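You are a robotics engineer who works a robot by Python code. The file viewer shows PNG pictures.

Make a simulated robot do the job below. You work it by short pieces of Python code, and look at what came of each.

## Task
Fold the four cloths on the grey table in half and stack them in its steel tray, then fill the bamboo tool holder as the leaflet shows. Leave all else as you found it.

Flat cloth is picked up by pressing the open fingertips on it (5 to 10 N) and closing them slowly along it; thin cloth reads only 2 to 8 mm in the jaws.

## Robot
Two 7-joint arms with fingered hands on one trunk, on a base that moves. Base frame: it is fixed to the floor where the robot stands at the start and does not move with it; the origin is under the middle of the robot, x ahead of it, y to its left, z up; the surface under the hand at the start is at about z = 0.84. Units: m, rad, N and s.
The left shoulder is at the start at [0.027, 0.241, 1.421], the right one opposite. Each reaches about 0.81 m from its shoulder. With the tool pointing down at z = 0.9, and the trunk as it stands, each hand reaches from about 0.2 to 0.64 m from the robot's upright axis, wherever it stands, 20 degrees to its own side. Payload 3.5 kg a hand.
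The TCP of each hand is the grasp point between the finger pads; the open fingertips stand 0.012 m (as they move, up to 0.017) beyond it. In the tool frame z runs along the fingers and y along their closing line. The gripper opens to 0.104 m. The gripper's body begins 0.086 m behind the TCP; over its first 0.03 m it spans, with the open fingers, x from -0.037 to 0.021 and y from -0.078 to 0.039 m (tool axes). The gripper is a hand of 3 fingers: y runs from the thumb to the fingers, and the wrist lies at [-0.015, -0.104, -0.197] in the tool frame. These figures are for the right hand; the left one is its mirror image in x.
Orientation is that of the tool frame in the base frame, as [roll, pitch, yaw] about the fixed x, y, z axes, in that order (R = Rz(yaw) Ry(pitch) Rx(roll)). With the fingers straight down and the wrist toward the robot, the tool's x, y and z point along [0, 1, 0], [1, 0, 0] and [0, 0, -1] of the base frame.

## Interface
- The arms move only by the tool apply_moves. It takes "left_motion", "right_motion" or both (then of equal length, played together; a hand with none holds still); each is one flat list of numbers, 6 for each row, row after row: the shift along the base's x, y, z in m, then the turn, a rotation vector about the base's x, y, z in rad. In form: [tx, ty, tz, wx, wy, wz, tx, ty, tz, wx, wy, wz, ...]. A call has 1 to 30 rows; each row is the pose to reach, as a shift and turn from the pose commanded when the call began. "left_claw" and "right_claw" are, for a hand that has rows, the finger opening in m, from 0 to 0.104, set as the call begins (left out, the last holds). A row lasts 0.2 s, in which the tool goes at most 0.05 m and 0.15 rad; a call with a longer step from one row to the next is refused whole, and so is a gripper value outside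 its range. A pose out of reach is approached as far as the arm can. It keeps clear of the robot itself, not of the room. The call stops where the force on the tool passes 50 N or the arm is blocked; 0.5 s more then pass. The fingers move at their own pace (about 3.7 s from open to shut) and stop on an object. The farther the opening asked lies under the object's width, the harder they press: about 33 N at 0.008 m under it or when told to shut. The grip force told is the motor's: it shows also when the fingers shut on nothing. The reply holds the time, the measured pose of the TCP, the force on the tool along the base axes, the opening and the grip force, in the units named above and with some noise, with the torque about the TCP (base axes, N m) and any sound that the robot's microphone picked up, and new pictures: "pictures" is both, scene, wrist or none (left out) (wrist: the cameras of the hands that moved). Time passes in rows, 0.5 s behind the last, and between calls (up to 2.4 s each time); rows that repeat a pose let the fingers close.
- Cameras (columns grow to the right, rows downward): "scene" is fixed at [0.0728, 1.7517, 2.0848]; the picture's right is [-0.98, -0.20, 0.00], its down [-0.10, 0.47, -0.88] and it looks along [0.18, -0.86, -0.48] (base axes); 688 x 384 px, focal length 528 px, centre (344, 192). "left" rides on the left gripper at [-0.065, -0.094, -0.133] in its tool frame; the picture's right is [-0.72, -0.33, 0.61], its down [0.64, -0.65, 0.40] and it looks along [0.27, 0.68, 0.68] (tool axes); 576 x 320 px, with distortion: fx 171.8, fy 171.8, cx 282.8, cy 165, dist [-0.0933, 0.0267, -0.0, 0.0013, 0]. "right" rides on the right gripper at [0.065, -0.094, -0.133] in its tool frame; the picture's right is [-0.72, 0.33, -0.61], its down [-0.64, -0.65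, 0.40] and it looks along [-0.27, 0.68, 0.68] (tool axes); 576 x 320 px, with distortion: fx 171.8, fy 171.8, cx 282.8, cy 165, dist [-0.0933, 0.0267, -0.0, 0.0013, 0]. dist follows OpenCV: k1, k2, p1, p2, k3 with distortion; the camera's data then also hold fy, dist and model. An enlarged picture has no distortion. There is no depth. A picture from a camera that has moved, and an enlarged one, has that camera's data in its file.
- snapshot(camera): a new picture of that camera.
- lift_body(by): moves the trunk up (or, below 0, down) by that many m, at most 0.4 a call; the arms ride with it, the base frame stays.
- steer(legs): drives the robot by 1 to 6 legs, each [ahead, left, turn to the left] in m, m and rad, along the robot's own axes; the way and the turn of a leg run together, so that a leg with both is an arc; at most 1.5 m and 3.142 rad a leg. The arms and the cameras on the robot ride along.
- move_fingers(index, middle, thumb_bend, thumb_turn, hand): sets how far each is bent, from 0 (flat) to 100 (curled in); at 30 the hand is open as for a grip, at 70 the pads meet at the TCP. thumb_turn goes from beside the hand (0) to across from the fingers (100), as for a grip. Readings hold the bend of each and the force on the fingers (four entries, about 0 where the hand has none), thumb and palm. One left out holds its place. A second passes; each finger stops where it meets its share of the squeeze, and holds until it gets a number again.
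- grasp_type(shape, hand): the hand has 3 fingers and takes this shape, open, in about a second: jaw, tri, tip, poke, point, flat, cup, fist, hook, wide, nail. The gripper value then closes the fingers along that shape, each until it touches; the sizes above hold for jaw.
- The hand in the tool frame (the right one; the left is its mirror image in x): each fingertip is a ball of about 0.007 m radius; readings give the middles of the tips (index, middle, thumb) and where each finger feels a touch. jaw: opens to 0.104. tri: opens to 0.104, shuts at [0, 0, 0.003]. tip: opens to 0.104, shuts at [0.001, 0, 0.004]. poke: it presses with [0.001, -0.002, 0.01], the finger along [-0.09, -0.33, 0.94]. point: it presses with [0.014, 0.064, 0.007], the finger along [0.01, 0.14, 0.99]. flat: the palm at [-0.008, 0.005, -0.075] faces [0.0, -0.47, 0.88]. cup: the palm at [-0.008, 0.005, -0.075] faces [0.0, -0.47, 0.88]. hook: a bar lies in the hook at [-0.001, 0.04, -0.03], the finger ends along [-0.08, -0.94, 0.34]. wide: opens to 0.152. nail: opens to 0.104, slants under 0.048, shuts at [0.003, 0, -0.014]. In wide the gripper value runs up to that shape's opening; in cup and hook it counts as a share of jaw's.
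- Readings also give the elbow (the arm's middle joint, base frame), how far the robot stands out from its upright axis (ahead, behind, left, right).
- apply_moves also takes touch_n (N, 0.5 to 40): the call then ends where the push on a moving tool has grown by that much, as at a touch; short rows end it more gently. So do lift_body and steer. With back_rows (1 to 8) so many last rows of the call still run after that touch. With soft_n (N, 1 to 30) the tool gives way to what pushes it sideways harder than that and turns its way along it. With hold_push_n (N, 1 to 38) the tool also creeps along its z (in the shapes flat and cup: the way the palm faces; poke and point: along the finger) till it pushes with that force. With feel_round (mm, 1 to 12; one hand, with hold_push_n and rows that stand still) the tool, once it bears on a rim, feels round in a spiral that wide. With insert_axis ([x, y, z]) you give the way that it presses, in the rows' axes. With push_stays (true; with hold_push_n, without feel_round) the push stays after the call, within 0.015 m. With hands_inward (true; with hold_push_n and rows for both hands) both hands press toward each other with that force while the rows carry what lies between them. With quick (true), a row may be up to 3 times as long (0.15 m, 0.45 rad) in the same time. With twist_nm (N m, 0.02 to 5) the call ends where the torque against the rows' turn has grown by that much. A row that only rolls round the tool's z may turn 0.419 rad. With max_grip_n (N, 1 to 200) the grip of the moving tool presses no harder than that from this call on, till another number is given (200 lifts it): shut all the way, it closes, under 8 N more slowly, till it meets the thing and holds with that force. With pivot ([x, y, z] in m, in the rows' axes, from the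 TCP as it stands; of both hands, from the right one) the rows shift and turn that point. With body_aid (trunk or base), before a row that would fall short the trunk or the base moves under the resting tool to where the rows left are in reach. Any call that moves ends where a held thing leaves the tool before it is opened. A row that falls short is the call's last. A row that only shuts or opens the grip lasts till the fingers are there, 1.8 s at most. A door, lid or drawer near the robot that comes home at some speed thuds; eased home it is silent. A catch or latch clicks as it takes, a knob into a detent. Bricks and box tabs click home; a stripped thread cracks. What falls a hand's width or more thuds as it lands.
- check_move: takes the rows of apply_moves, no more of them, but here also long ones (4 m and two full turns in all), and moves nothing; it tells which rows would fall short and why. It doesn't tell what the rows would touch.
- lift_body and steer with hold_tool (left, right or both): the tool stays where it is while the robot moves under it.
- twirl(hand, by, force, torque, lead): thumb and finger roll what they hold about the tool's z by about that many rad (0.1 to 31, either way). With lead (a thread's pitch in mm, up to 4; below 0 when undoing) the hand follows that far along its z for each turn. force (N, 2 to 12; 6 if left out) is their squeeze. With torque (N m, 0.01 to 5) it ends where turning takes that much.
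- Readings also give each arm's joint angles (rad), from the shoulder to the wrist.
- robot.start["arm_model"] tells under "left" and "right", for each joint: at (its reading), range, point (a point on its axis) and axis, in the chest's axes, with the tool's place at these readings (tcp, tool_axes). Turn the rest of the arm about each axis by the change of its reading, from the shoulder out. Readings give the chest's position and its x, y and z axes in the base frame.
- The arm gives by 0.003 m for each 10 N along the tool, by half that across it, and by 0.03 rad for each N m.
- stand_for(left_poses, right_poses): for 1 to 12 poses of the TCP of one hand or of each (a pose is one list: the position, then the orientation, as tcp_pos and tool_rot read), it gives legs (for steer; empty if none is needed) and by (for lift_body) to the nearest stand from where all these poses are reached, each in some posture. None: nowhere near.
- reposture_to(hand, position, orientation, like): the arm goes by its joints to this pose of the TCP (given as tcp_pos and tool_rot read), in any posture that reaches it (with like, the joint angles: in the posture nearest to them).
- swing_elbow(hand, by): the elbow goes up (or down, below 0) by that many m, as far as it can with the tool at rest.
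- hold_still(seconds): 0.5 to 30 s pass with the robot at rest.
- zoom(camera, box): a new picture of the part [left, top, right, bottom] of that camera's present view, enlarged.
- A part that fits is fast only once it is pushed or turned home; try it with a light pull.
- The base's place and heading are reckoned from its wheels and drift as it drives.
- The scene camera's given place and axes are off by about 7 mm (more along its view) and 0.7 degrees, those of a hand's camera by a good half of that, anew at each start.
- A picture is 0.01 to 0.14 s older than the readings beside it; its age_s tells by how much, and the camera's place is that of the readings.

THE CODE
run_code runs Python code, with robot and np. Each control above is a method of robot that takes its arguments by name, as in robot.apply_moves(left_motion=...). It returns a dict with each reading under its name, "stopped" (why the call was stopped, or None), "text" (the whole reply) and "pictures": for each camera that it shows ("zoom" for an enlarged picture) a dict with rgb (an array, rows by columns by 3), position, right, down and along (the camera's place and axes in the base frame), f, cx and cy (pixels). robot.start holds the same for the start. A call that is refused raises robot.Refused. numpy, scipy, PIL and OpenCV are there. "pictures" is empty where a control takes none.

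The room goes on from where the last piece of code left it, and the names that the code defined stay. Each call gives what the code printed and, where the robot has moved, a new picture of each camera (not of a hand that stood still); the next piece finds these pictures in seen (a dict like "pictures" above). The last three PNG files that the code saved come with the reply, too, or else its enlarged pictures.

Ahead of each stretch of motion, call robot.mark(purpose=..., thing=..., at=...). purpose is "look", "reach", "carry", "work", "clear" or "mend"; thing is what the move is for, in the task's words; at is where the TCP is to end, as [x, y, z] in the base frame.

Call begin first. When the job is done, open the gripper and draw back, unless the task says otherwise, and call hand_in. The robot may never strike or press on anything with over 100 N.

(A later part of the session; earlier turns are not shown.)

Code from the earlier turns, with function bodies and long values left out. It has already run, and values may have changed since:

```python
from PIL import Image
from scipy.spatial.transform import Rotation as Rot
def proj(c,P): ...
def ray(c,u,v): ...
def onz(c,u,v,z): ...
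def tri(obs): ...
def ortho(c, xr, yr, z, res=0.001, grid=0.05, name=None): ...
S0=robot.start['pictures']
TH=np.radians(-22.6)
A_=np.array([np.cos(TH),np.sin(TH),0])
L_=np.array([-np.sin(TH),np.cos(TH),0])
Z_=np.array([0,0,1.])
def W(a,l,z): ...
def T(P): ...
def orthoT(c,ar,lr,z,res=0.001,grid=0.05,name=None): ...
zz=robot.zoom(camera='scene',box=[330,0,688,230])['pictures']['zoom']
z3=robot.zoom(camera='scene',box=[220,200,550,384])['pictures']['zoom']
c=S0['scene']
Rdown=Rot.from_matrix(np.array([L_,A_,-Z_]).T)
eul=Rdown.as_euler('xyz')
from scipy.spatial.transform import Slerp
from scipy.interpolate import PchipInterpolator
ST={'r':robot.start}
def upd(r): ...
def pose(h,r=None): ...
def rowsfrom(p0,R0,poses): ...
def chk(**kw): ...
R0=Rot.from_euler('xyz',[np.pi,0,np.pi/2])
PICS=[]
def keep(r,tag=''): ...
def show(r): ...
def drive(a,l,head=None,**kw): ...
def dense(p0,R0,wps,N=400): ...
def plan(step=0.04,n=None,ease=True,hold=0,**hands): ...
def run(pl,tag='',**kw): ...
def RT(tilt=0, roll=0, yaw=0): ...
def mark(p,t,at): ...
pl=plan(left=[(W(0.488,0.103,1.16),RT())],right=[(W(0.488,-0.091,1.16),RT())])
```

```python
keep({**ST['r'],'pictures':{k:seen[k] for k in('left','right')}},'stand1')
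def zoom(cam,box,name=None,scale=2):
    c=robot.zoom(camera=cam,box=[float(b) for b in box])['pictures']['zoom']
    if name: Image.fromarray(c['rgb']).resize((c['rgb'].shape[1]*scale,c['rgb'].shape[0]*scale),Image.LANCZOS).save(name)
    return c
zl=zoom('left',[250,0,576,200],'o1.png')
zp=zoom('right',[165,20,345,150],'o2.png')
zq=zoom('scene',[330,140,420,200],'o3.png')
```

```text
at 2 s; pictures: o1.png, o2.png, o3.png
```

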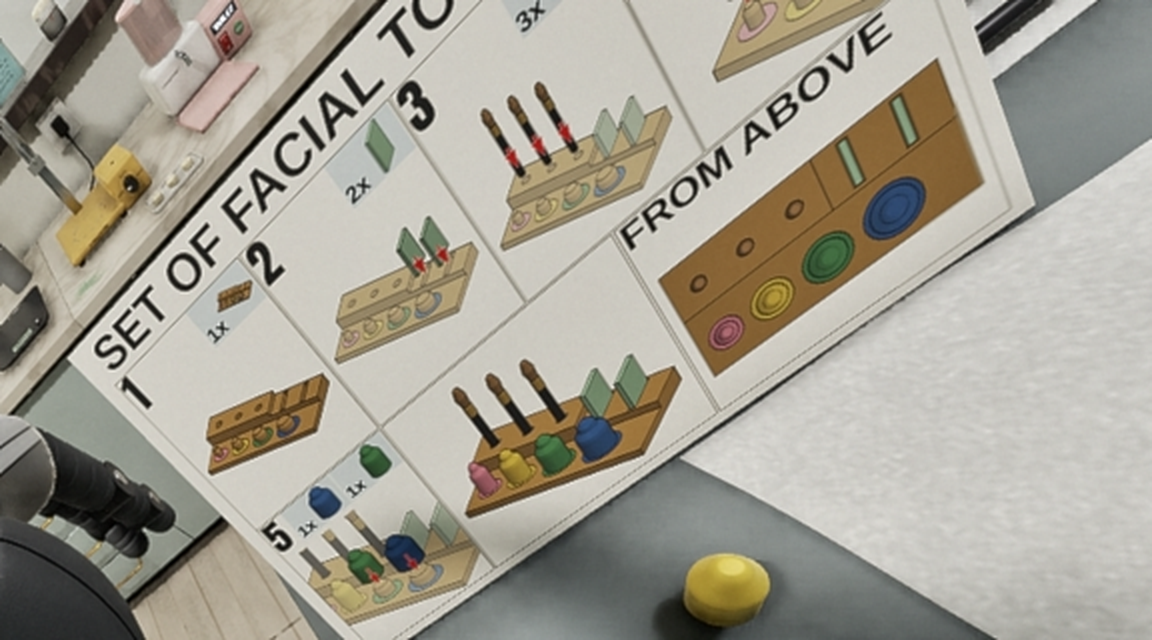

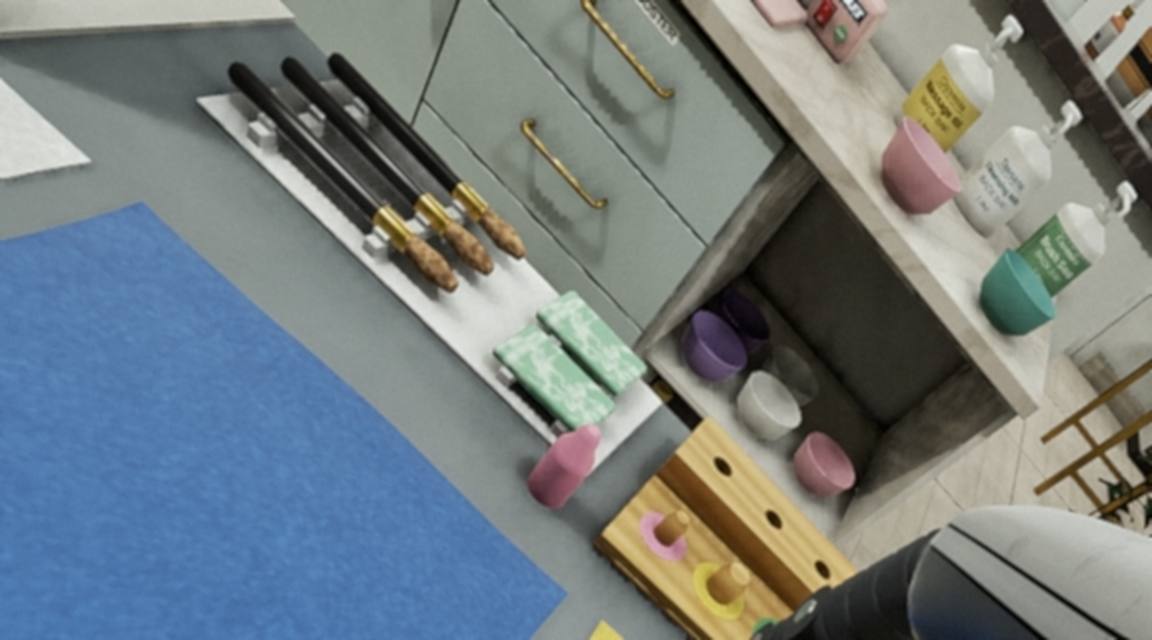

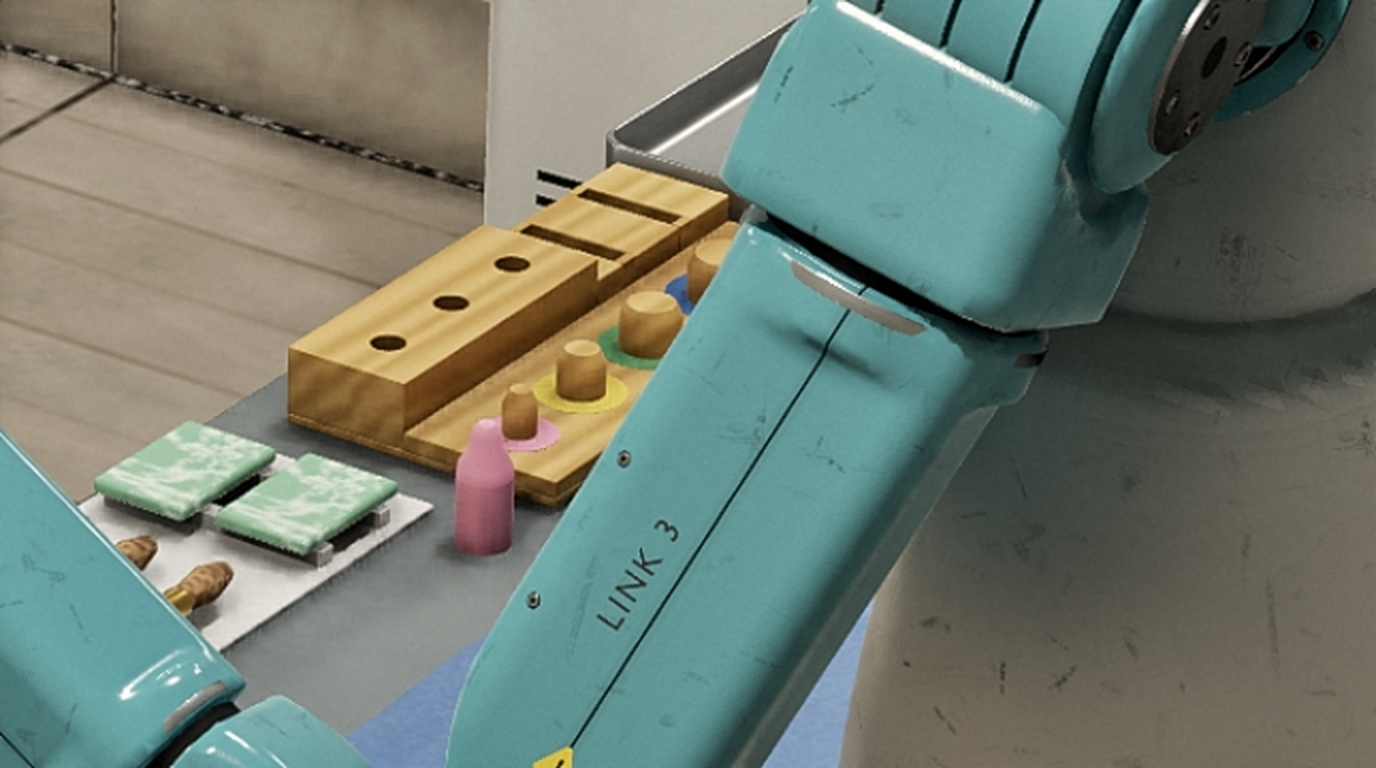

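```python
r=run(pl,'hover_white_hi',left_claw=0.05,right_claw=0.05,pictures='wrist')
zhl=zoom('left',[330,40,576,260]); zhr=zoom('right',[0,20,300,260])
r=upd(robot.lift_body(by=-0.22)); show(r); print(r['text'])
```

```text
t=4.8 stopped=None base=[0.091, -0.0383, -0.385]
 left T=[0.4879 0.1033 1.1597] rot=[ 0.2 -0.1  0.3] F=[0.2 0.7 0. ] w=0.0492 g=0.1
 right T=[ 0.4877 -0.0905  1.1601] rot=[-0.2  0.   0.1] F=[ 0.3 -0.4  0.1] w=0.0500 g=0.0
t=8.0 stopped=None base=[0.091, -0.0383, -0.385]
 left T=[0.4876 0.1032 0.9406] rot=[-0.1  0.3 -0. ] F=[ 0.7  0.2 -0.2] w=0.0492 g=0.1
 right T=[ 0.4879 -0.0908  0.9409] rot=[0.2 0.2 0.2] F=[0.2 0.1 0. ] w=0.0500 g=0.1
time: 8.0
left_tcp_pos: [0.4898, -0.0921, 0.9406]
left_tool_rot: [-3.136, 0.002, 1.176]
left_ft_force: [0.7, -0.1, -0.2]
left_moment: [0.0, 0.1, -0.01]
left_width: 0.0492
left_grip_force: 0.1
left_shape: jaw
left_bend: [51.0, 51.0, 50.0, 100.0]
left_finger forces: [0.0, 0.0, 0.1, 0.1, 0.1, 0.0]
left_fingertips: [[-0.0061, 0.032, 0.004], [0.0114, 0.0328, 0.0037], [0.0002, -0.0327, 0.0029]]
left_joint angles: [0.862, 0.475, -1.018, 2.416, 0.36, -2.012, 1.211]
left_elbow: [0.47, 0.195, 1.001]
right_tcp_pos: [0.4156, -0.2713, 0.9409]
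right_tool_rot: [-3.138, -0.003, 1.18]
right_ft_force: [0.2, 0.0, 0.0]
right_moment: [-0.02, 0.04, 0.0]
right_width: 0.05
right_grip_force: 0.1
right_shape: jaw
right_bend: [51.0, 51.0, 50.0, 100.0]
right_finger forces: [0.0, 0.0, 0.0, 0.0, 0.0, 0.0]
right_fingertips: [[0.0062, 0.0315, 0.004], [-0.0099, 0.0315, 0.0035], [0.001, -0.0316, 0.0027]]
right_joint angles: [0.929, 0.497, -1.089, 2.419, 0.403, -2.009, 1.307]
right_elbow: [0.211, -0.475, 1.015]
trunk travel left (down, up): [-0.296, 0.458]
robot x, y, heading: [0.091, -0.0383, -0.385]
stands out: [0.46, 0.24, 0.43, 0.43]
chest position: [0.1353, -0.0543, 1.2014]
chest axes: [[0.9199, -0.3697, -0.131], [0.3729, 0.9279, 0.0], [0.1215, -0.0489, 0.9914]]
at 8 s; pictures: scene, right, left, 033_zoom.png, 034_zoom.png
```

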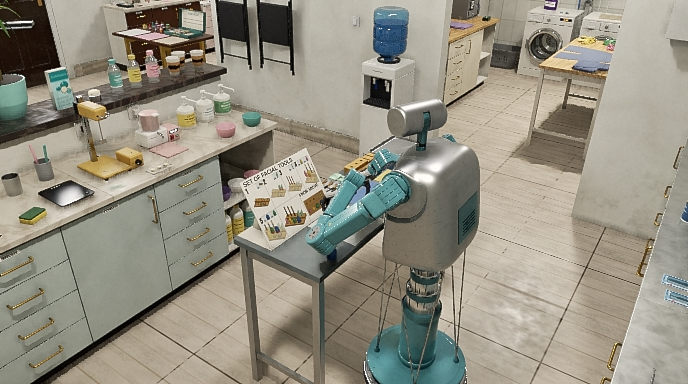

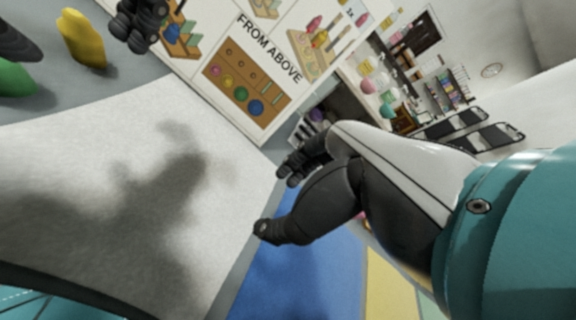

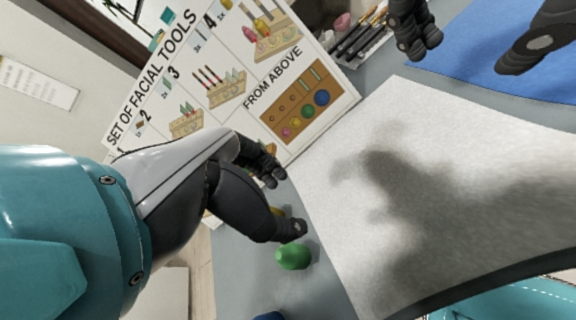

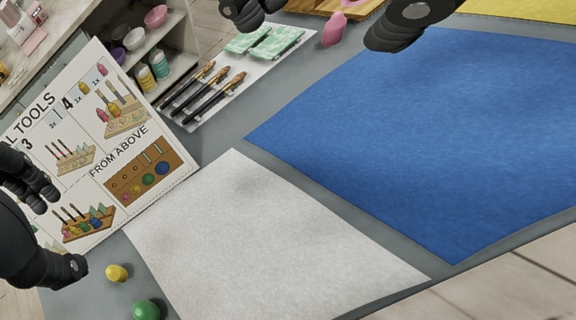

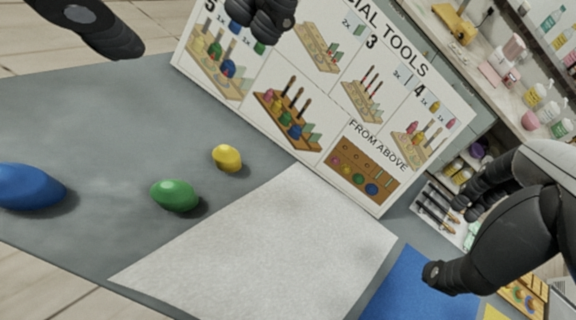

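```python
def keepseen(tag): keep({**ST['r'],'pictures':{k:seen[k] for k in('left','right') if k in seen}},tag)
keepseen('hover_white')
def multi(ims,name,cols=2):
    w=max(i.width for i in ims);h=max(i.height for i in ims);rows=(len(ims)+cols-1)//cols
    M=Image.new('RGB',(w*cols,h*rows))
    for k,i in enumerate(ims): M.paste(i,((k%cols)*w,(k//cols)*h))
    M.save(name)
print([(p['tag'],p['hand']) for p in PICS])
multi([orthoT(c,(0.33,0.66),(-0.17,0.2),0.84,0.0006,0.02) for c in PICS[-4:]],'o1.png')
chk(left=[(W(0.488,0.103,0.85),RT())],right=[(W(0.488,-0.091,0.85),RT())])
```

```text
[('start', 'right'), ('start', 'left'), ('stand1', 'left'), ('stand1', 'right'), ('hover_white_hi', 'right'), ('hover_white_hi', 'left'), ('hover_white', 'left'), ('hover_white', 'right')]
every row is in reach
left fingertips at the last pose, as now bent (base frame): [[0.518, -0.11, 0.846], [0.524, -0.095, 0.846], [0.46, -0.08, 0.846]]
right fingertips at the last pose, as now bent (base frame): [[0.447, -0.278, 0.845], [0.441, -0.294, 0.845], [0.386, -0.259, 0.846]]
at 8 s; pictures: scene, o1.png
```

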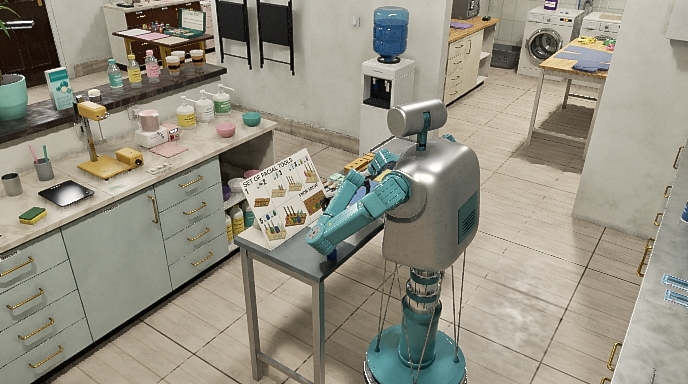

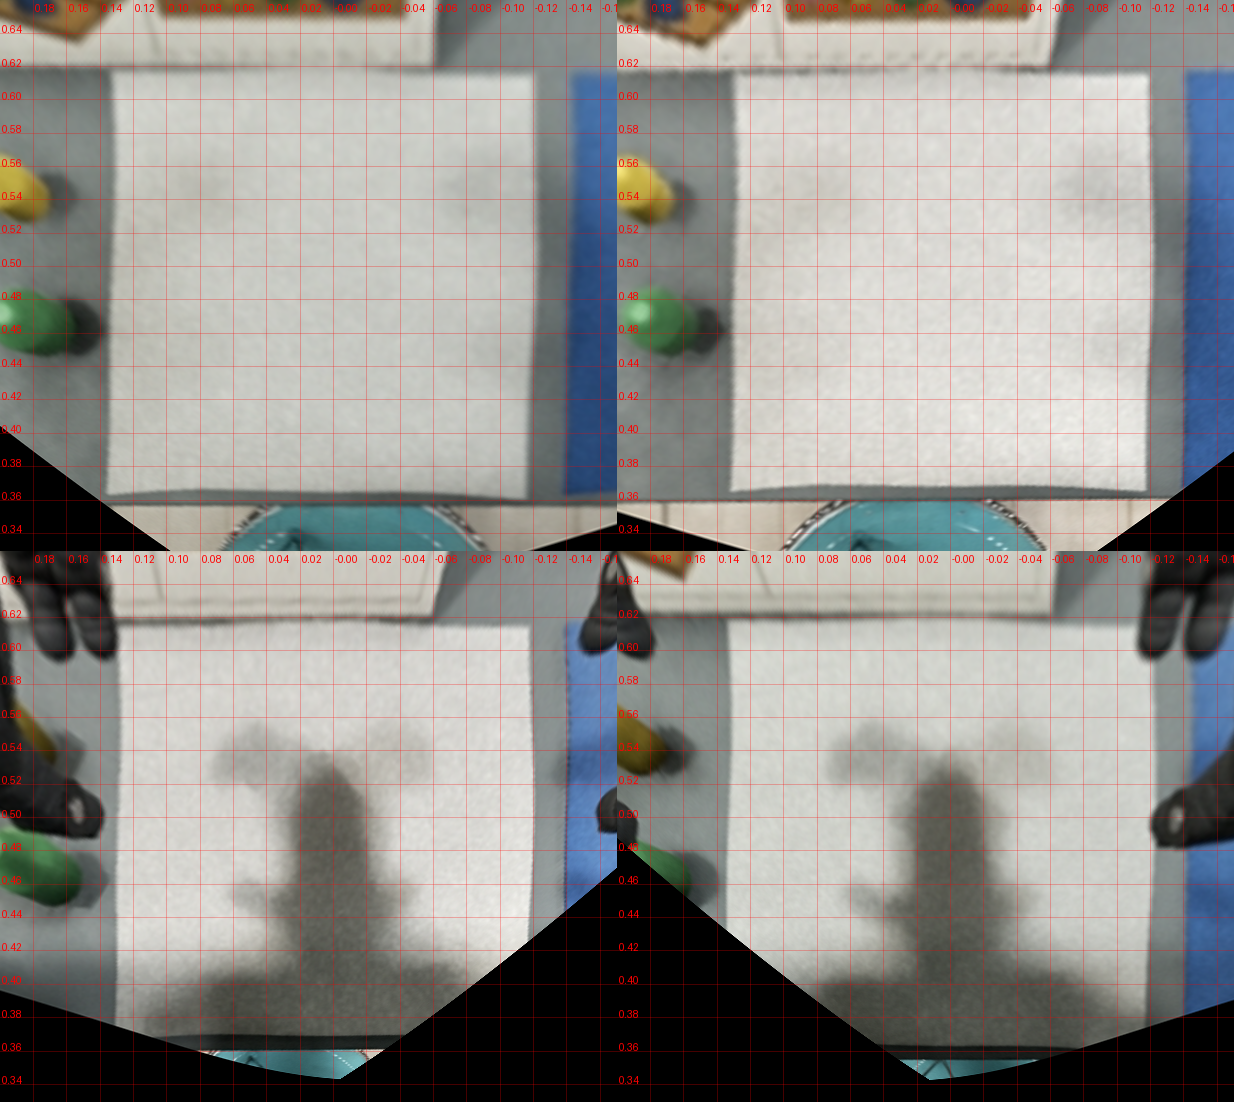

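```python
def still(n,hands=('left','right'),tag='',**kw):
    r=upd(robot.apply_moves(**{h+'_motion':[0.0]*(6*n) for h in hands},**kw)); keep(r,tag); show(r); return r
mark('reach','white cloth',W(0.491,0.104,0.853))
r=run(plan(step=0.03,left=[(W(0.491,0.104,0.860),RT())],right=[(W(0.491,-0.090,0.860),RT())]))
r=still(4,hold_push_n=7); print(r['text'])
```

```text
t=9.3 stopped=None base=[0.091, -0.0383, -0.385]
 left T=[0.4911 0.1038 0.8598] rot=[ 0.2 -0.2 -0. ] F=[ 0.3 -0.1  0.3] w=0.0492 g=0.1
 right T=[ 0.4908 -0.0898  0.8596] rot=[-0.3 -0.  -0.3] F=[ 0.2  0.7 -0.2] w=0.0500 g=0.0
t=10.6 stopped=None base=[0.091, -0.0383, -0.385]
 left T=[0.4918 0.1037 0.852 ] rot=[ 0.1 -0.4  0.1] F=[0.6 0.6 6.9] w=0.0507 g=0.0
 right T=[ 0.4915 -0.0898  0.8522] rot=[-0.1 -0.2 -0.3] F=[-0.2 -0.3  9.7] w=0.0503 g=0.1
time: 10.6
left_tcp_pos: [0.4939, -0.0933, 0.852]
left_tool_rot: [3.135, -0.002, 1.178]
left_ft_force: [0.8, 0.3, 6.9]
left_mean force: [0.44, -0.11, 2.97]
left_moment: [0.03, 0.06, 0.01]
left_width: 0.0507
left_grip_force: 0.0
left_shape: jaw
left_bend: [51.0, 51.0, 50.0, 100.0]
left_finger forces: [0.0, 0.0, 0.1, 0.1, 0.0, 0.1]
left_fingertips: [[-0.0061, 0.032, 0.004], [0.0116, 0.0328, 0.0038], [-0.0003, -0.0333, 0.0024]]
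left_joint angles: [0.698, 0.552, -1.15, 2.269, 0.14, -1.721, 1.223]
left_elbow: [0.438, 0.229, 0.978]
right_tcp_pos: [0.4192, -0.2718, 0.8522]
right_tool_rot: [3.138, 0.002, 1.171]
right_ft_force: [-0.3, -0.2, 9.7]
right_mean force: [0.51, 0.28, 3.94]
right_moment: [0.0, 0.18, -0.04]
right_width: 0.0503
right_grip_force: 0.1
right_shape: jaw
right_bend: [51.0, 51.0, 51.0, 100.0]
right_finger forces: [0.1, 0.1, 0.0, 0.1, 0.0, 0.0]
right_fingertips: [[0.0062, 0.0315, 0.004], [-0.0099, 0.0315, 0.0035], [-0.0003, -0.0332, 0.0031]]
right_joint angles: [0.784, 0.56, -1.244, 2.269, 0.175, -1.744, 1.332]
right_elbow: [0.171, -0.476, 0.991]
left joints allow a turn about the tool's z of: [4.538, -0.349]
right joints allow a turn about the tool's z of: [0.349, -4.538]
trunk travel left (down, up): [-0.296, 0.458]
robot x, y, heading: [0.091, -0.0383, -0.385]
stands out: [0.46, 0.24, 0.44, 0.44]
chest position: [0.1343, -0.054, 1.2025]
chest axes: [[0.92, -0.3698, -0.1294], [0.373, 0.9278, 0.0], [0.1201, -0.0483, 0.9916]]
at 11 s; pictures: scene, right, left
```

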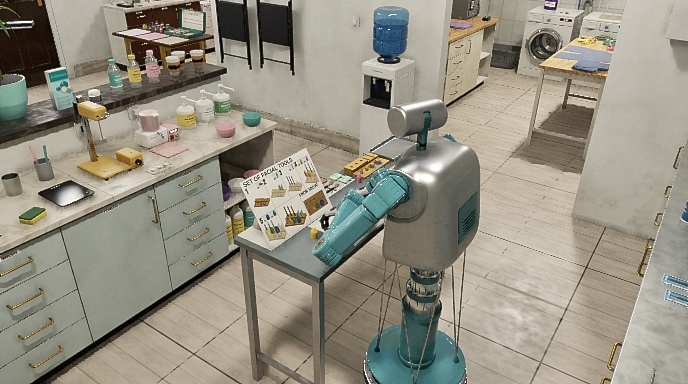

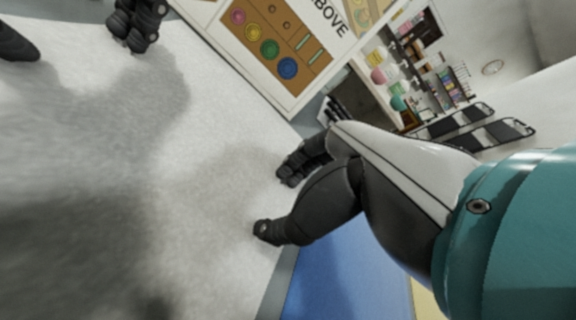

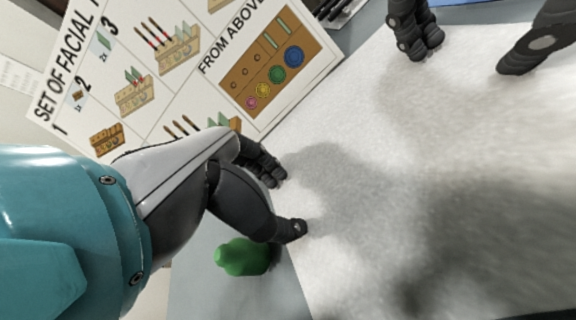

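```python
mark('work','white cloth',W(0.491,0.104,0.853))
r=still(10,hold_push_n=7,left_claw=0.0,right_claw=0.0,pictures='wrist',tag='pinch_white')
multi([orthoT(c,(0.33,0.66),(-0.17,0.2),0.84,0.0006,0.02) for c in PICS[-2:]],'o1.png')
print({k:v for k,v in r.items() if 'finger' in k or 'touch' in k})
```

```text
t=12.8 stopped=stopped in row 1 (left hand): the held thing left the tool; the commanded pose is now the measured one base=[0.091, -0.0383, -0.385]
 left T=[0.4911 0.1039 0.8518] rot=[ 0.1 -0.3 -0. ] F=[-0.3  0.3  7.2] w=0.0067 g=0.0
 right T=[ 0.4905 -0.089   0.8524] rot=[-0.1 -0.3 -0.2] F=[-0.1  0.4  4.3] w=0.0085 g=33.4
{'left_finger forces': [0.0, 0.0, 0.0, 0.0, 1.8, 0.1], 'left_fingertips': [[-0.0066, 0.0042, 0.0025], [0.0109, 0.0123, 0.0029], [-0.0001, -0.0102, 0.002]], 'left_touch': [None, None, [-0.0028, -0.0131, 0.012]], 'right_finger forces': [0.1, 0.1, 0.0, 0.0, 0.1, 0.0], 'right_fingertips': [[0.0059, 0.0052, 0.0021], [-0.0099, 0.0052, 0.0006], [0.0008, -0.0035, -0.0028]]}
at 13 s; pictures: scene, right, left, o1.png
```

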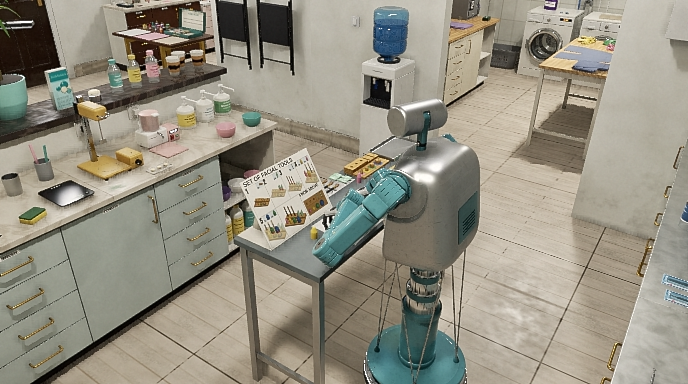

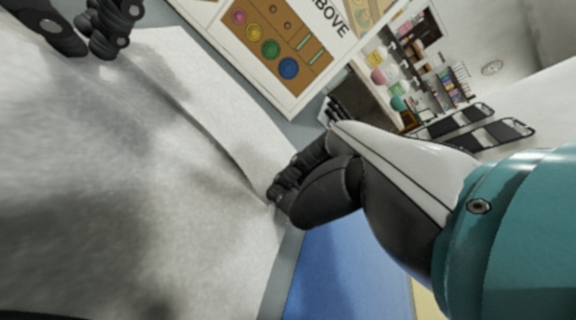

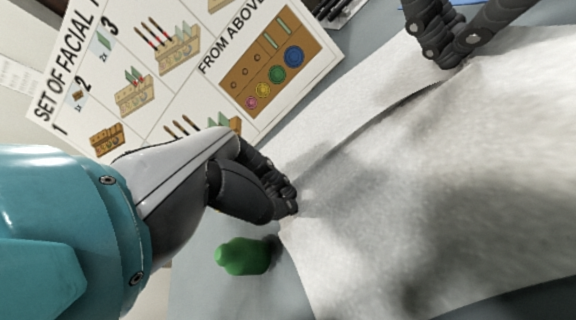

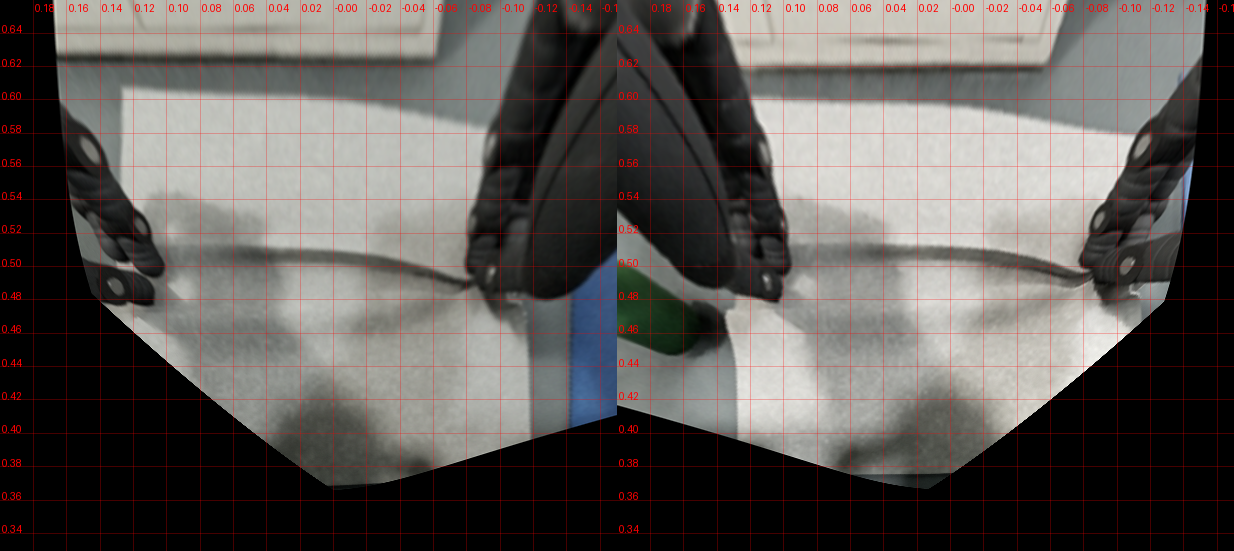

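```python
print(r['text'])
a=zoom('right',[30,0,190,90]); b=zoom('left',[220,150,380,250]); c=zoom('left',[380,0,540,90]); d=zoom('right',[200,150,360,250])
multi([Image.fromarray(x['rgb']) for x in (a,b,c,d)],'o1.png')
```

```text
time: 12.8
left_tcp_pos: [0.4933, -0.0928, 0.8518]
left_tool_rot: [3.136, -0.002, 1.176]
left_ft_force: [-0.2, 0.4, 7.2]
left_moment: [-0.01, 0.05, -0.04]
left_width: 0.0067
left_grip_force: 0.0
left_shape: jaw
left_bend: [71.0, 67.0, 67.0, 100.0]
left_finger forces: [0.0, 0.0, 0.0, 0.0, 1.8, 0.1]
left_fingertips: [[-0.0066, 0.0042, 0.0025], [0.0109, 0.0123, 0.0029], [-0.0001, -0.0102, 0.002]]
left_touch: [-, -, [-0.0028, -0.0131, 0.012]]
left_joint angles: [0.696, 0.552, -1.15, 2.271, 0.14, -1.721, 1.223]
left_elbow: [0.438, 0.23, 0.978]
right_tcp_pos: [0.4186, -0.2707, 0.8524]
right_tool_rot: [3.136, 0.002, 1.173]
right_ft_force: [0.1, 0.4, 4.3]
right_moment: [0.1, -0.03, 0.02]
right_width: 0.0085
right_grip_force: 33.4
right_shape: jaw
right_bend: [71.0, 71.0, 66.0, 100.0]
right_finger forces: [0.1, 0.1, 0.0, 0.0, 0.1, 0.0]
right_fingertips: [[0.0059, 0.0052, 0.0021], [-0.0099, 0.0052, 0.0006], [0.0008, -0.0035, -0.0028]]
right_joint angles: [0.78, 0.56, -1.246, 2.272, 0.171, -1.745, 1.333]
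right_elbow: [0.171, -0.476, 0.99]
left joints allow a turn about the tool's z of: [4.538, -0.349]
right joints allow a turn about the tool's z of: [0.349, -4.538]
trunk travel left (down, up): [-0.296, 0.458]
robot x, y, heading: [0.091, -0.0383, -0.385]
stands out: [0.45, 0.24, 0.45, 0.44]
chest position: [0.1344, -0.0538, 1.2025]
chest axes: [[0.9201, -0.3697, -0.1295], [0.3729, 0.9279, -0.0001], [0.1202, -0.0482, 0.9916]]
stopped in row 1 (left hand): the held thing left the tool; the commanded pose is now the measured one
at 13 s; pictures: o1.png
```

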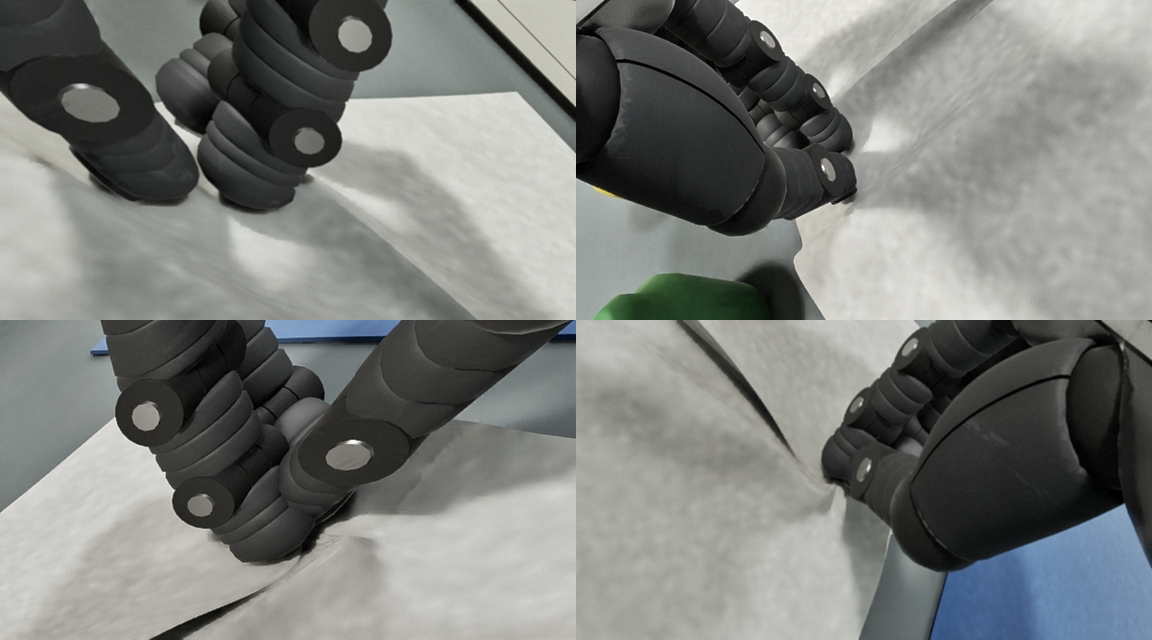

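```python
r=still(4,hands=('left',),hold_push_n=7,left_claw=0.0)
print({k:v for k,v in r.items() if 'finger' in k or 'touch' in k})
a=zoom('right',[30,0,190,90]); b=zoom('left',[220,150,380,250])
multi([Image.fromarray(x['rgb']) for x in (a,b)],'o1.png')
```

```text
t=14.3 stopped=None base=[0.091, -0.0384, -0.385]
 left T=[0.4917 0.1031 0.8533] rot=[ 0.1 -0.3 -0. ] F=[-0.6 -0.4  6.9] w=0.0000 g=33.2
 right T=[ 0.4912 -0.0897  0.8513] rot=[-0.2 -0.2 -0.3] F=[1.4 1.  2.5] w=0.0000 g=33.8
{'left_finger forces': [0.0, 0.1, 0.0, 0.0, 0.0, 0.0], 'left_fingertips': [[-0.006, -0.0008, 0.0026], [0.0116, 0.0046, 0.0052], [0.0014, -0.0052, 0.0048]], 'right_finger forces': [0.1, 0.0, 0.1, 0.0, 0.0, 0.0], 'right_fingertips': [[0.0061, -0.0054, 0.0012], [-0.011, 0.0039, 0.0018], [-0.003, 0.0031, -0.0016]]}
at 14 s; pictures: scene, right, o1.png
```

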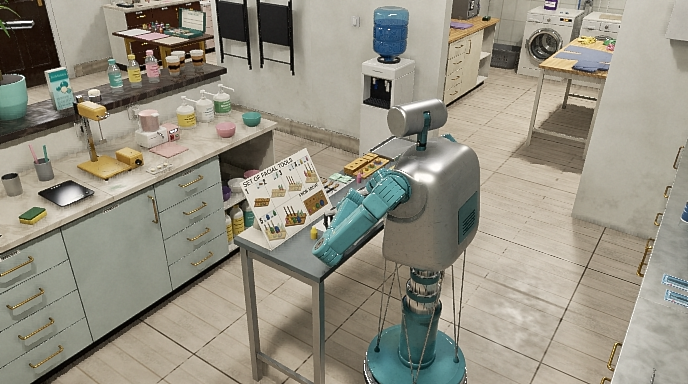

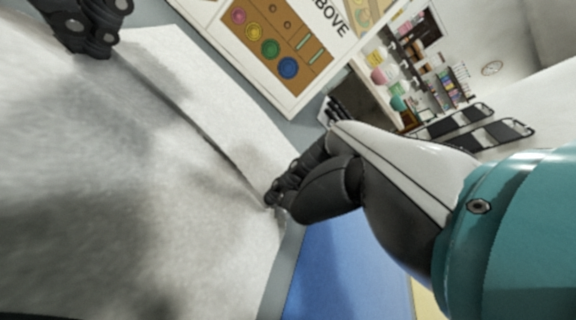

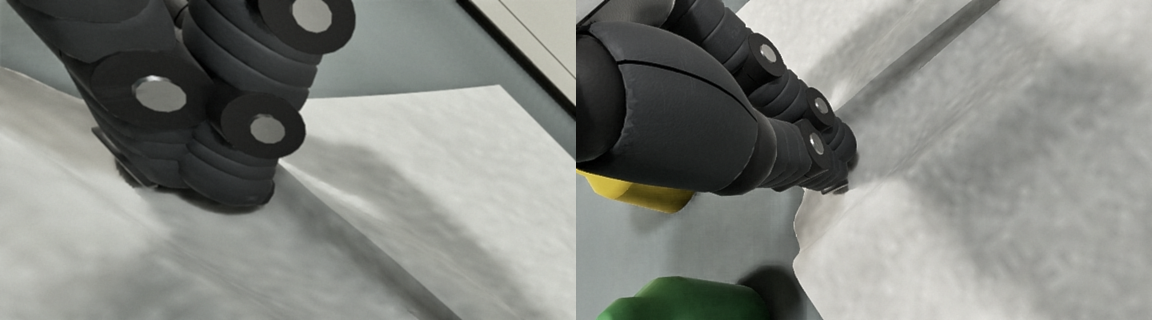

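```python
r=run(plan(step=0.01,ease=False,left=[(W(0.491,0.103,0.893),RT())],right=[(W(0.491,-0.089,0.893),RT())]),pictures='wrist',tag='lift_white')
print({k:v for k,v in r.items() if 'finger' in k or 'touch' in k})
```

```text
t=15.3 stopped=stopped in row 3 (right hand): the held thing left the tool; the commanded pose is now the measured one base=[0.091, -0.0383, -0.385]
 left T=[0.4909 0.1043 0.8728] rot=[ 0.1 -0.2 -0. ] F=[ 0.3 -0.3 -0.7] w=0.0000 g=32.6
 right T=[ 0.4914 -0.0894  0.8739] rot=[-0.2 -0.2 -0.3] F=[-0.2  0.8 -0.8] w=0.0000 g=32.9
{'left_finger forces': [0.0, 0.0, 0.0, 0.0, 0.0, 0.1], 'left_fingertips': [[-0.0059, 0.0006, 0.0028], [0.012, 0.0048, 0.0055], [0.0019, -0.0022, 0.0024]], 'right_finger forces': [0.0, 0.1, 0.0, 0.0, 0.1, 0.0], 'right_fingertips': [[0.0061, -0.0035, 0.0007], [-0.0124, 0.005, 0.0034], [-0.0019, 0.0032, -0.0018]]}
at 16 s; pictures: scene, right, left
```

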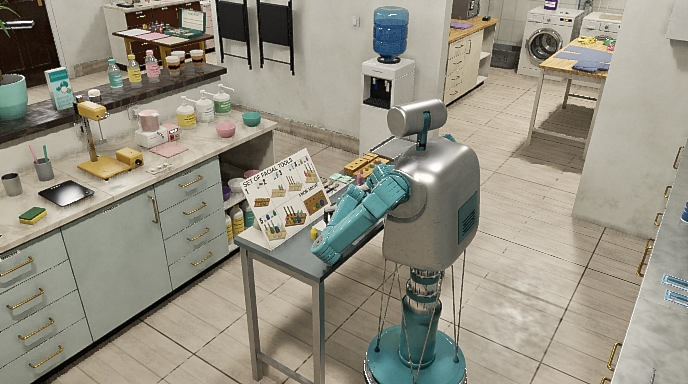

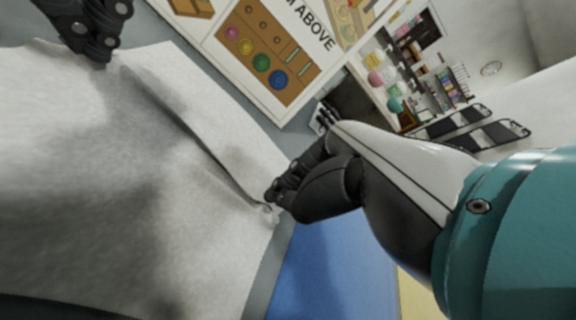

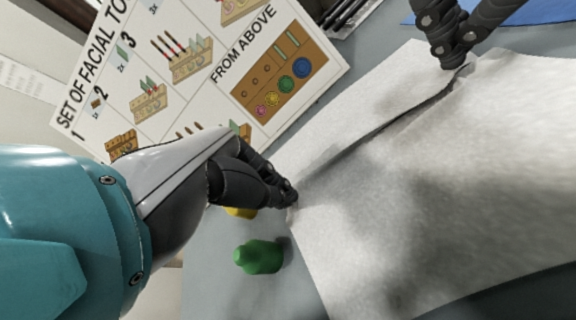

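```python
a=zoom('right',[10,0,190,100]); b=zoom('left',[220,150,380,250]); c=zoom('left',[370,10,550,110]); d=zoom('right',[190,150,350,250])
multi([Image.fromarray(x['rgb']) for x in (a,b,c,d)],'o1.png')
multi([orthoT(c,(0.33,0.66),(-0.17,0.2),0.84,0.0006,0.02) for c in PICS[-2:]],'o2.png')
```

```text
at 17 s; pictures: o1.png, o2.png
```

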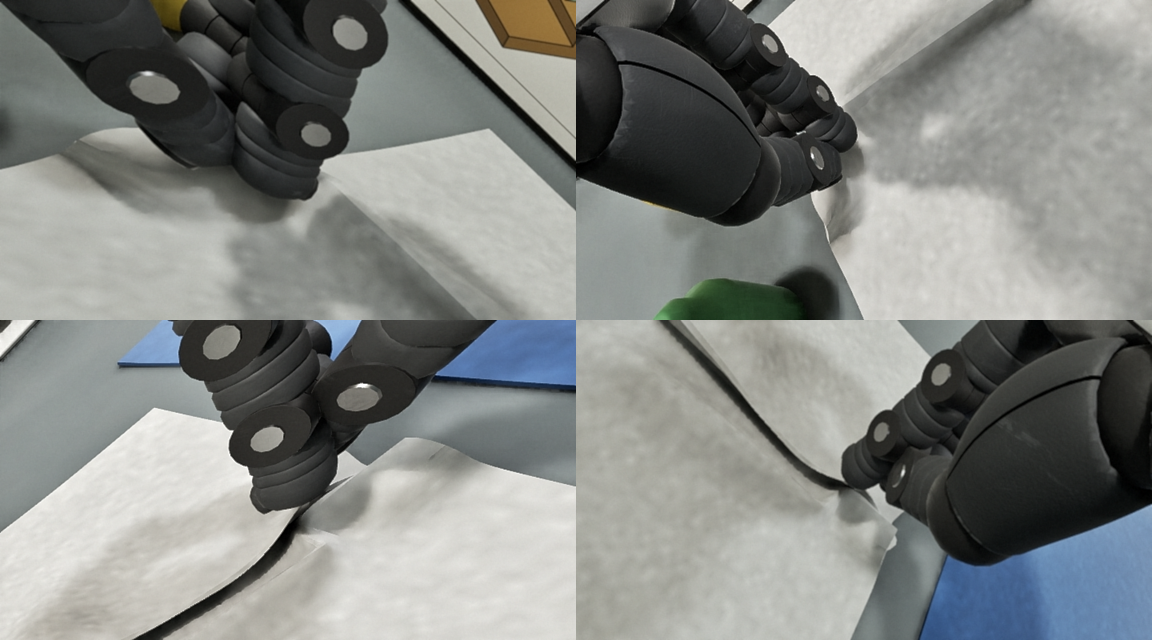

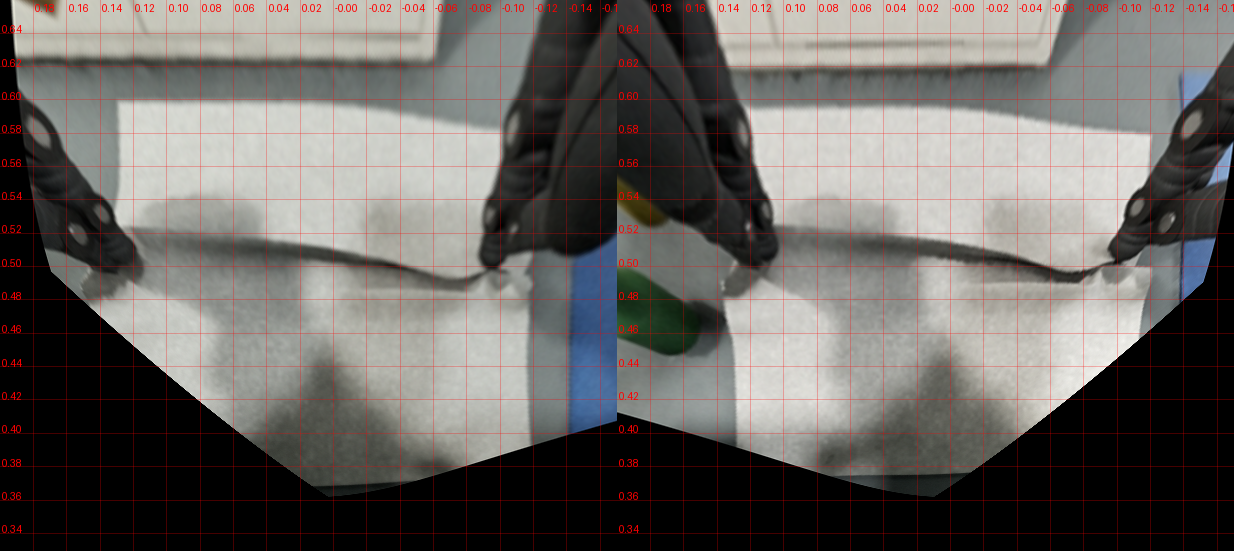

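```python
mark('mend','white cloth',W(0.488,0.102,0.853))
R1=RT(tilt=0.7)
pl=plan(n=12,ease=False,left=[(W(0.488,0.102,0.873),R1)],right=[(W(0.483,-0.088,0.873),R1)])
pl['left']+=[(W(0.488,0.102,0.865),R1),(W(0.488,0.102,0.858),R1)]
pl['right']+=[(W(0.483,-0.088,0.865),R1),(W(0.483,-0.088,0.858),R1)]
r=run(pl,left_claw=0.07,right_claw=0.07)
r=still(4,hold_push_n=6,pictures='wrist')
multi([orthoT(c,(0.33,0.66),(-0.17,0.2),0.84,0.0006,0.02) for c in PICS[-2:]],'o2.png')
print({k:v for k,v in r.items() if 'finger' in k or 'touch' in k or 'moment' in k})
```

```text
t=20.8 stopped=None base=[0.091, -0.0383, -0.385]
 left T=[0.4878 0.1018 0.8577] rot=[ 0.1 -0.6 -0. ] F=[ 0.1  0.1 -0.1] w=0.0692 g=0.1
 right T=[ 0.4829 -0.0885  0.8578] rot=[ 0.  -0.6  0.2] F=[-0.4  0.5  0.2] w=0.0703 g=0.0
t=22.1 stopped=None base=[0.091, -0.0383, -0.385]
 left T=[0.4885 0.1016 0.852 ] rot=[ 0.1 -0.8  0.1] F=[0.5 0.7 7.7] w=0.0692 g=0.0
 right T=[ 0.4833 -0.0885  0.8524] rot=[ 0.1 -0.5  0.1] F=[ 1.  -0.7  6.8] w=0.0707 g=0.1
{'left_moment': [0.04, 0.07, 0.0], 'left_finger forces': [0.1, 0.0, 0.0, 0.0, 0.0, 0.0], 'left_fingertips': [[-0.0057, 0.0414, 0.004], [0.0115, 0.0422, 0.004], [-0.0002, -0.0442, 0.0026]], 'right_moment': [0.0, 0.19, -0.08], 'right_finger forces': [0.0, 0.0, 0.0, 0.1, 0.1, 0.0], 'right_fingertips': [[0.0062, 0.0423, 0.004], [-0.011, 0.042, 0.0032], [0.0002, -0.0439, 0.0032]]}
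at 22 s; pictures: scene, right, left, o2.png
```

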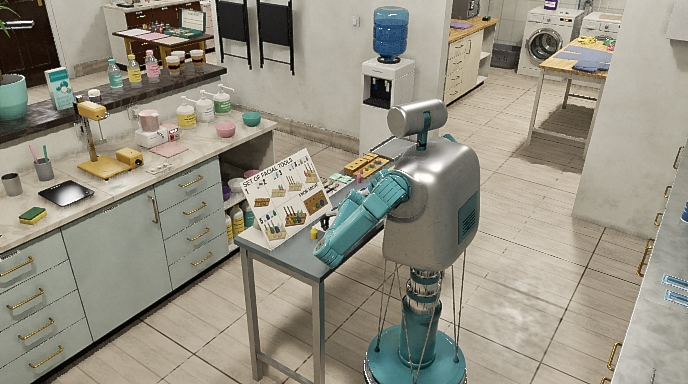

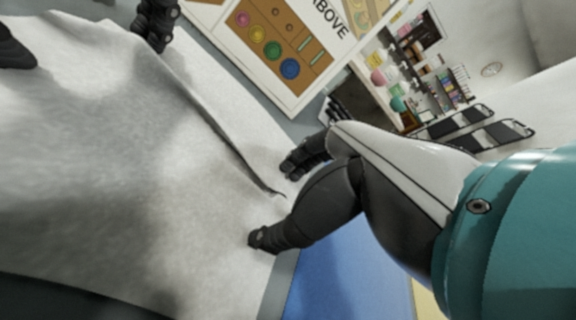

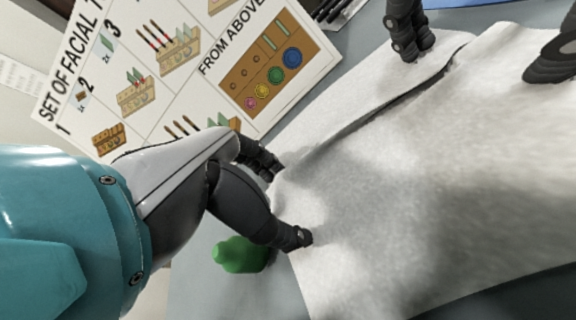

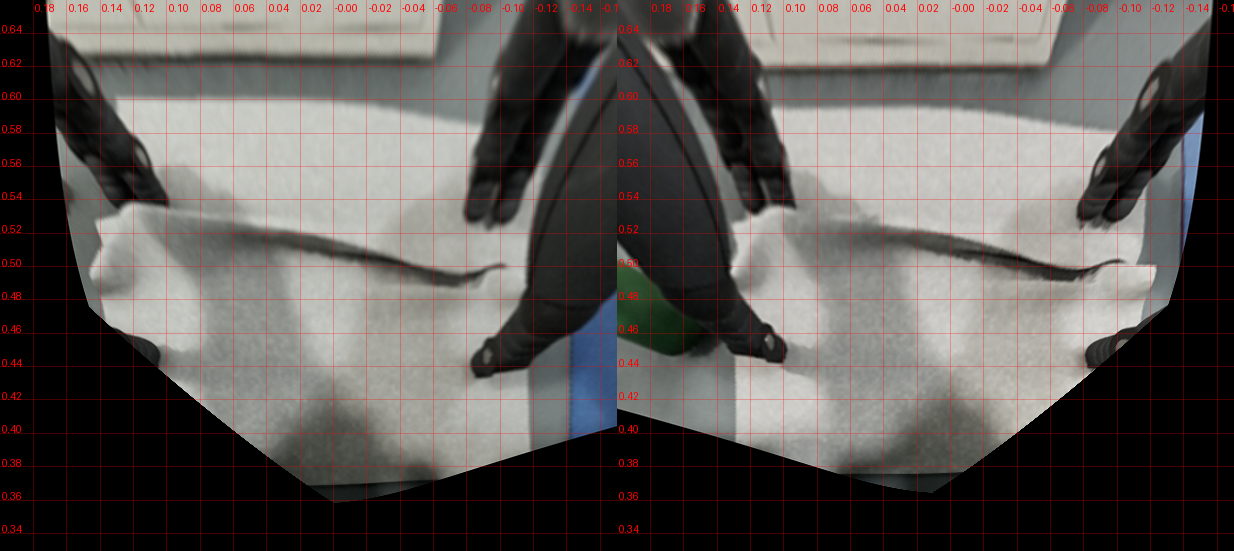

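```python
def look4(name='o1.png'):
    a=zoom('right',[0,0,220,120]); b=zoom('left',[200,140,400,260]); c=zoom('left',[356,0,576,120]); d=zoom('right',[170,140,370,260])
    multi([Image.fromarray(x['rgb']) for x in (a,b,c,d)],name); return a,b,c,d
_=look4()
```

```text
at 22 s; pictures: o1.png
```

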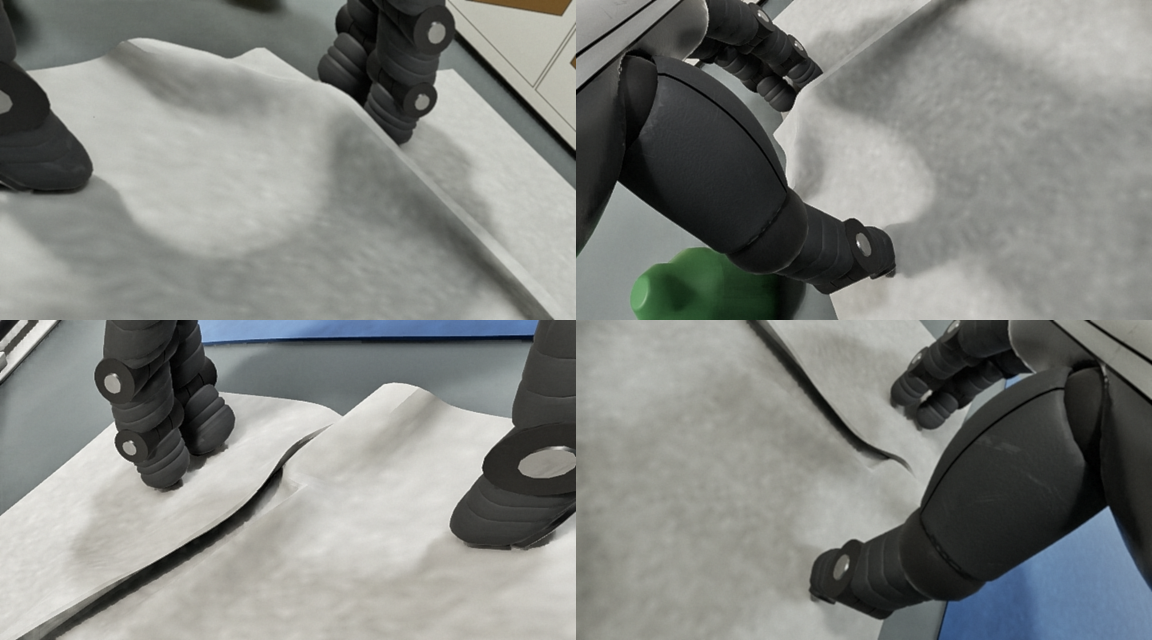

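```python
r=still(2,hold_push_n=6,left_claw=0.104,right_claw=0.104,pictures='wrist')
multi([orthoT(c,(0.33,0.66),(-0.17,0.2),0.84,0.0006,0.02) for c in PICS[-2:]],'o2.png')
print({k:v for k,v in r.items() if 'finger' in k or 'touch' in k or 'moment' in k})
_=look4()
```

```text
t=24.0 stopped=None base=[0.091, -0.0384, -0.385]
 left T=[0.4894 0.1015 0.8504] rot=[-0.  -1.1 -0. ] F=[ 0.9 -0.4  7.1] w=0.1040 g=0.0
 right T=[ 0.4826 -0.0877  0.85  ] rot=[ 0.1 -0.8  0.2] F=[ 0.7 -0.5  5.3] w=0.0962 g=0.0
{'left_moment': [-0.05, -0.12, -0.04], 'left_finger forces': [0.0, 0.1, 0.1, 0.1, 0.1, 0.0], 'left_fingertips': [[-0.0055, 0.0584, 0.0032], [0.0107, 0.0611, 0.0033], [-0.0003, -0.0615, 0.0007]], 'right_moment': [0.03, 0.18, 0.04], 'right_finger forces': [0.0, 0.1, 0.1, 0.0, 0.1, 0.0], 'right_fingertips': [[0.0059, 0.058, 0.0026], [-0.0109, 0.0622, 0.0027], [-0.0003, -0.0595, 0.0013]]}
at 25 s; pictures: scene, right, left, o2.png, o1.png
```

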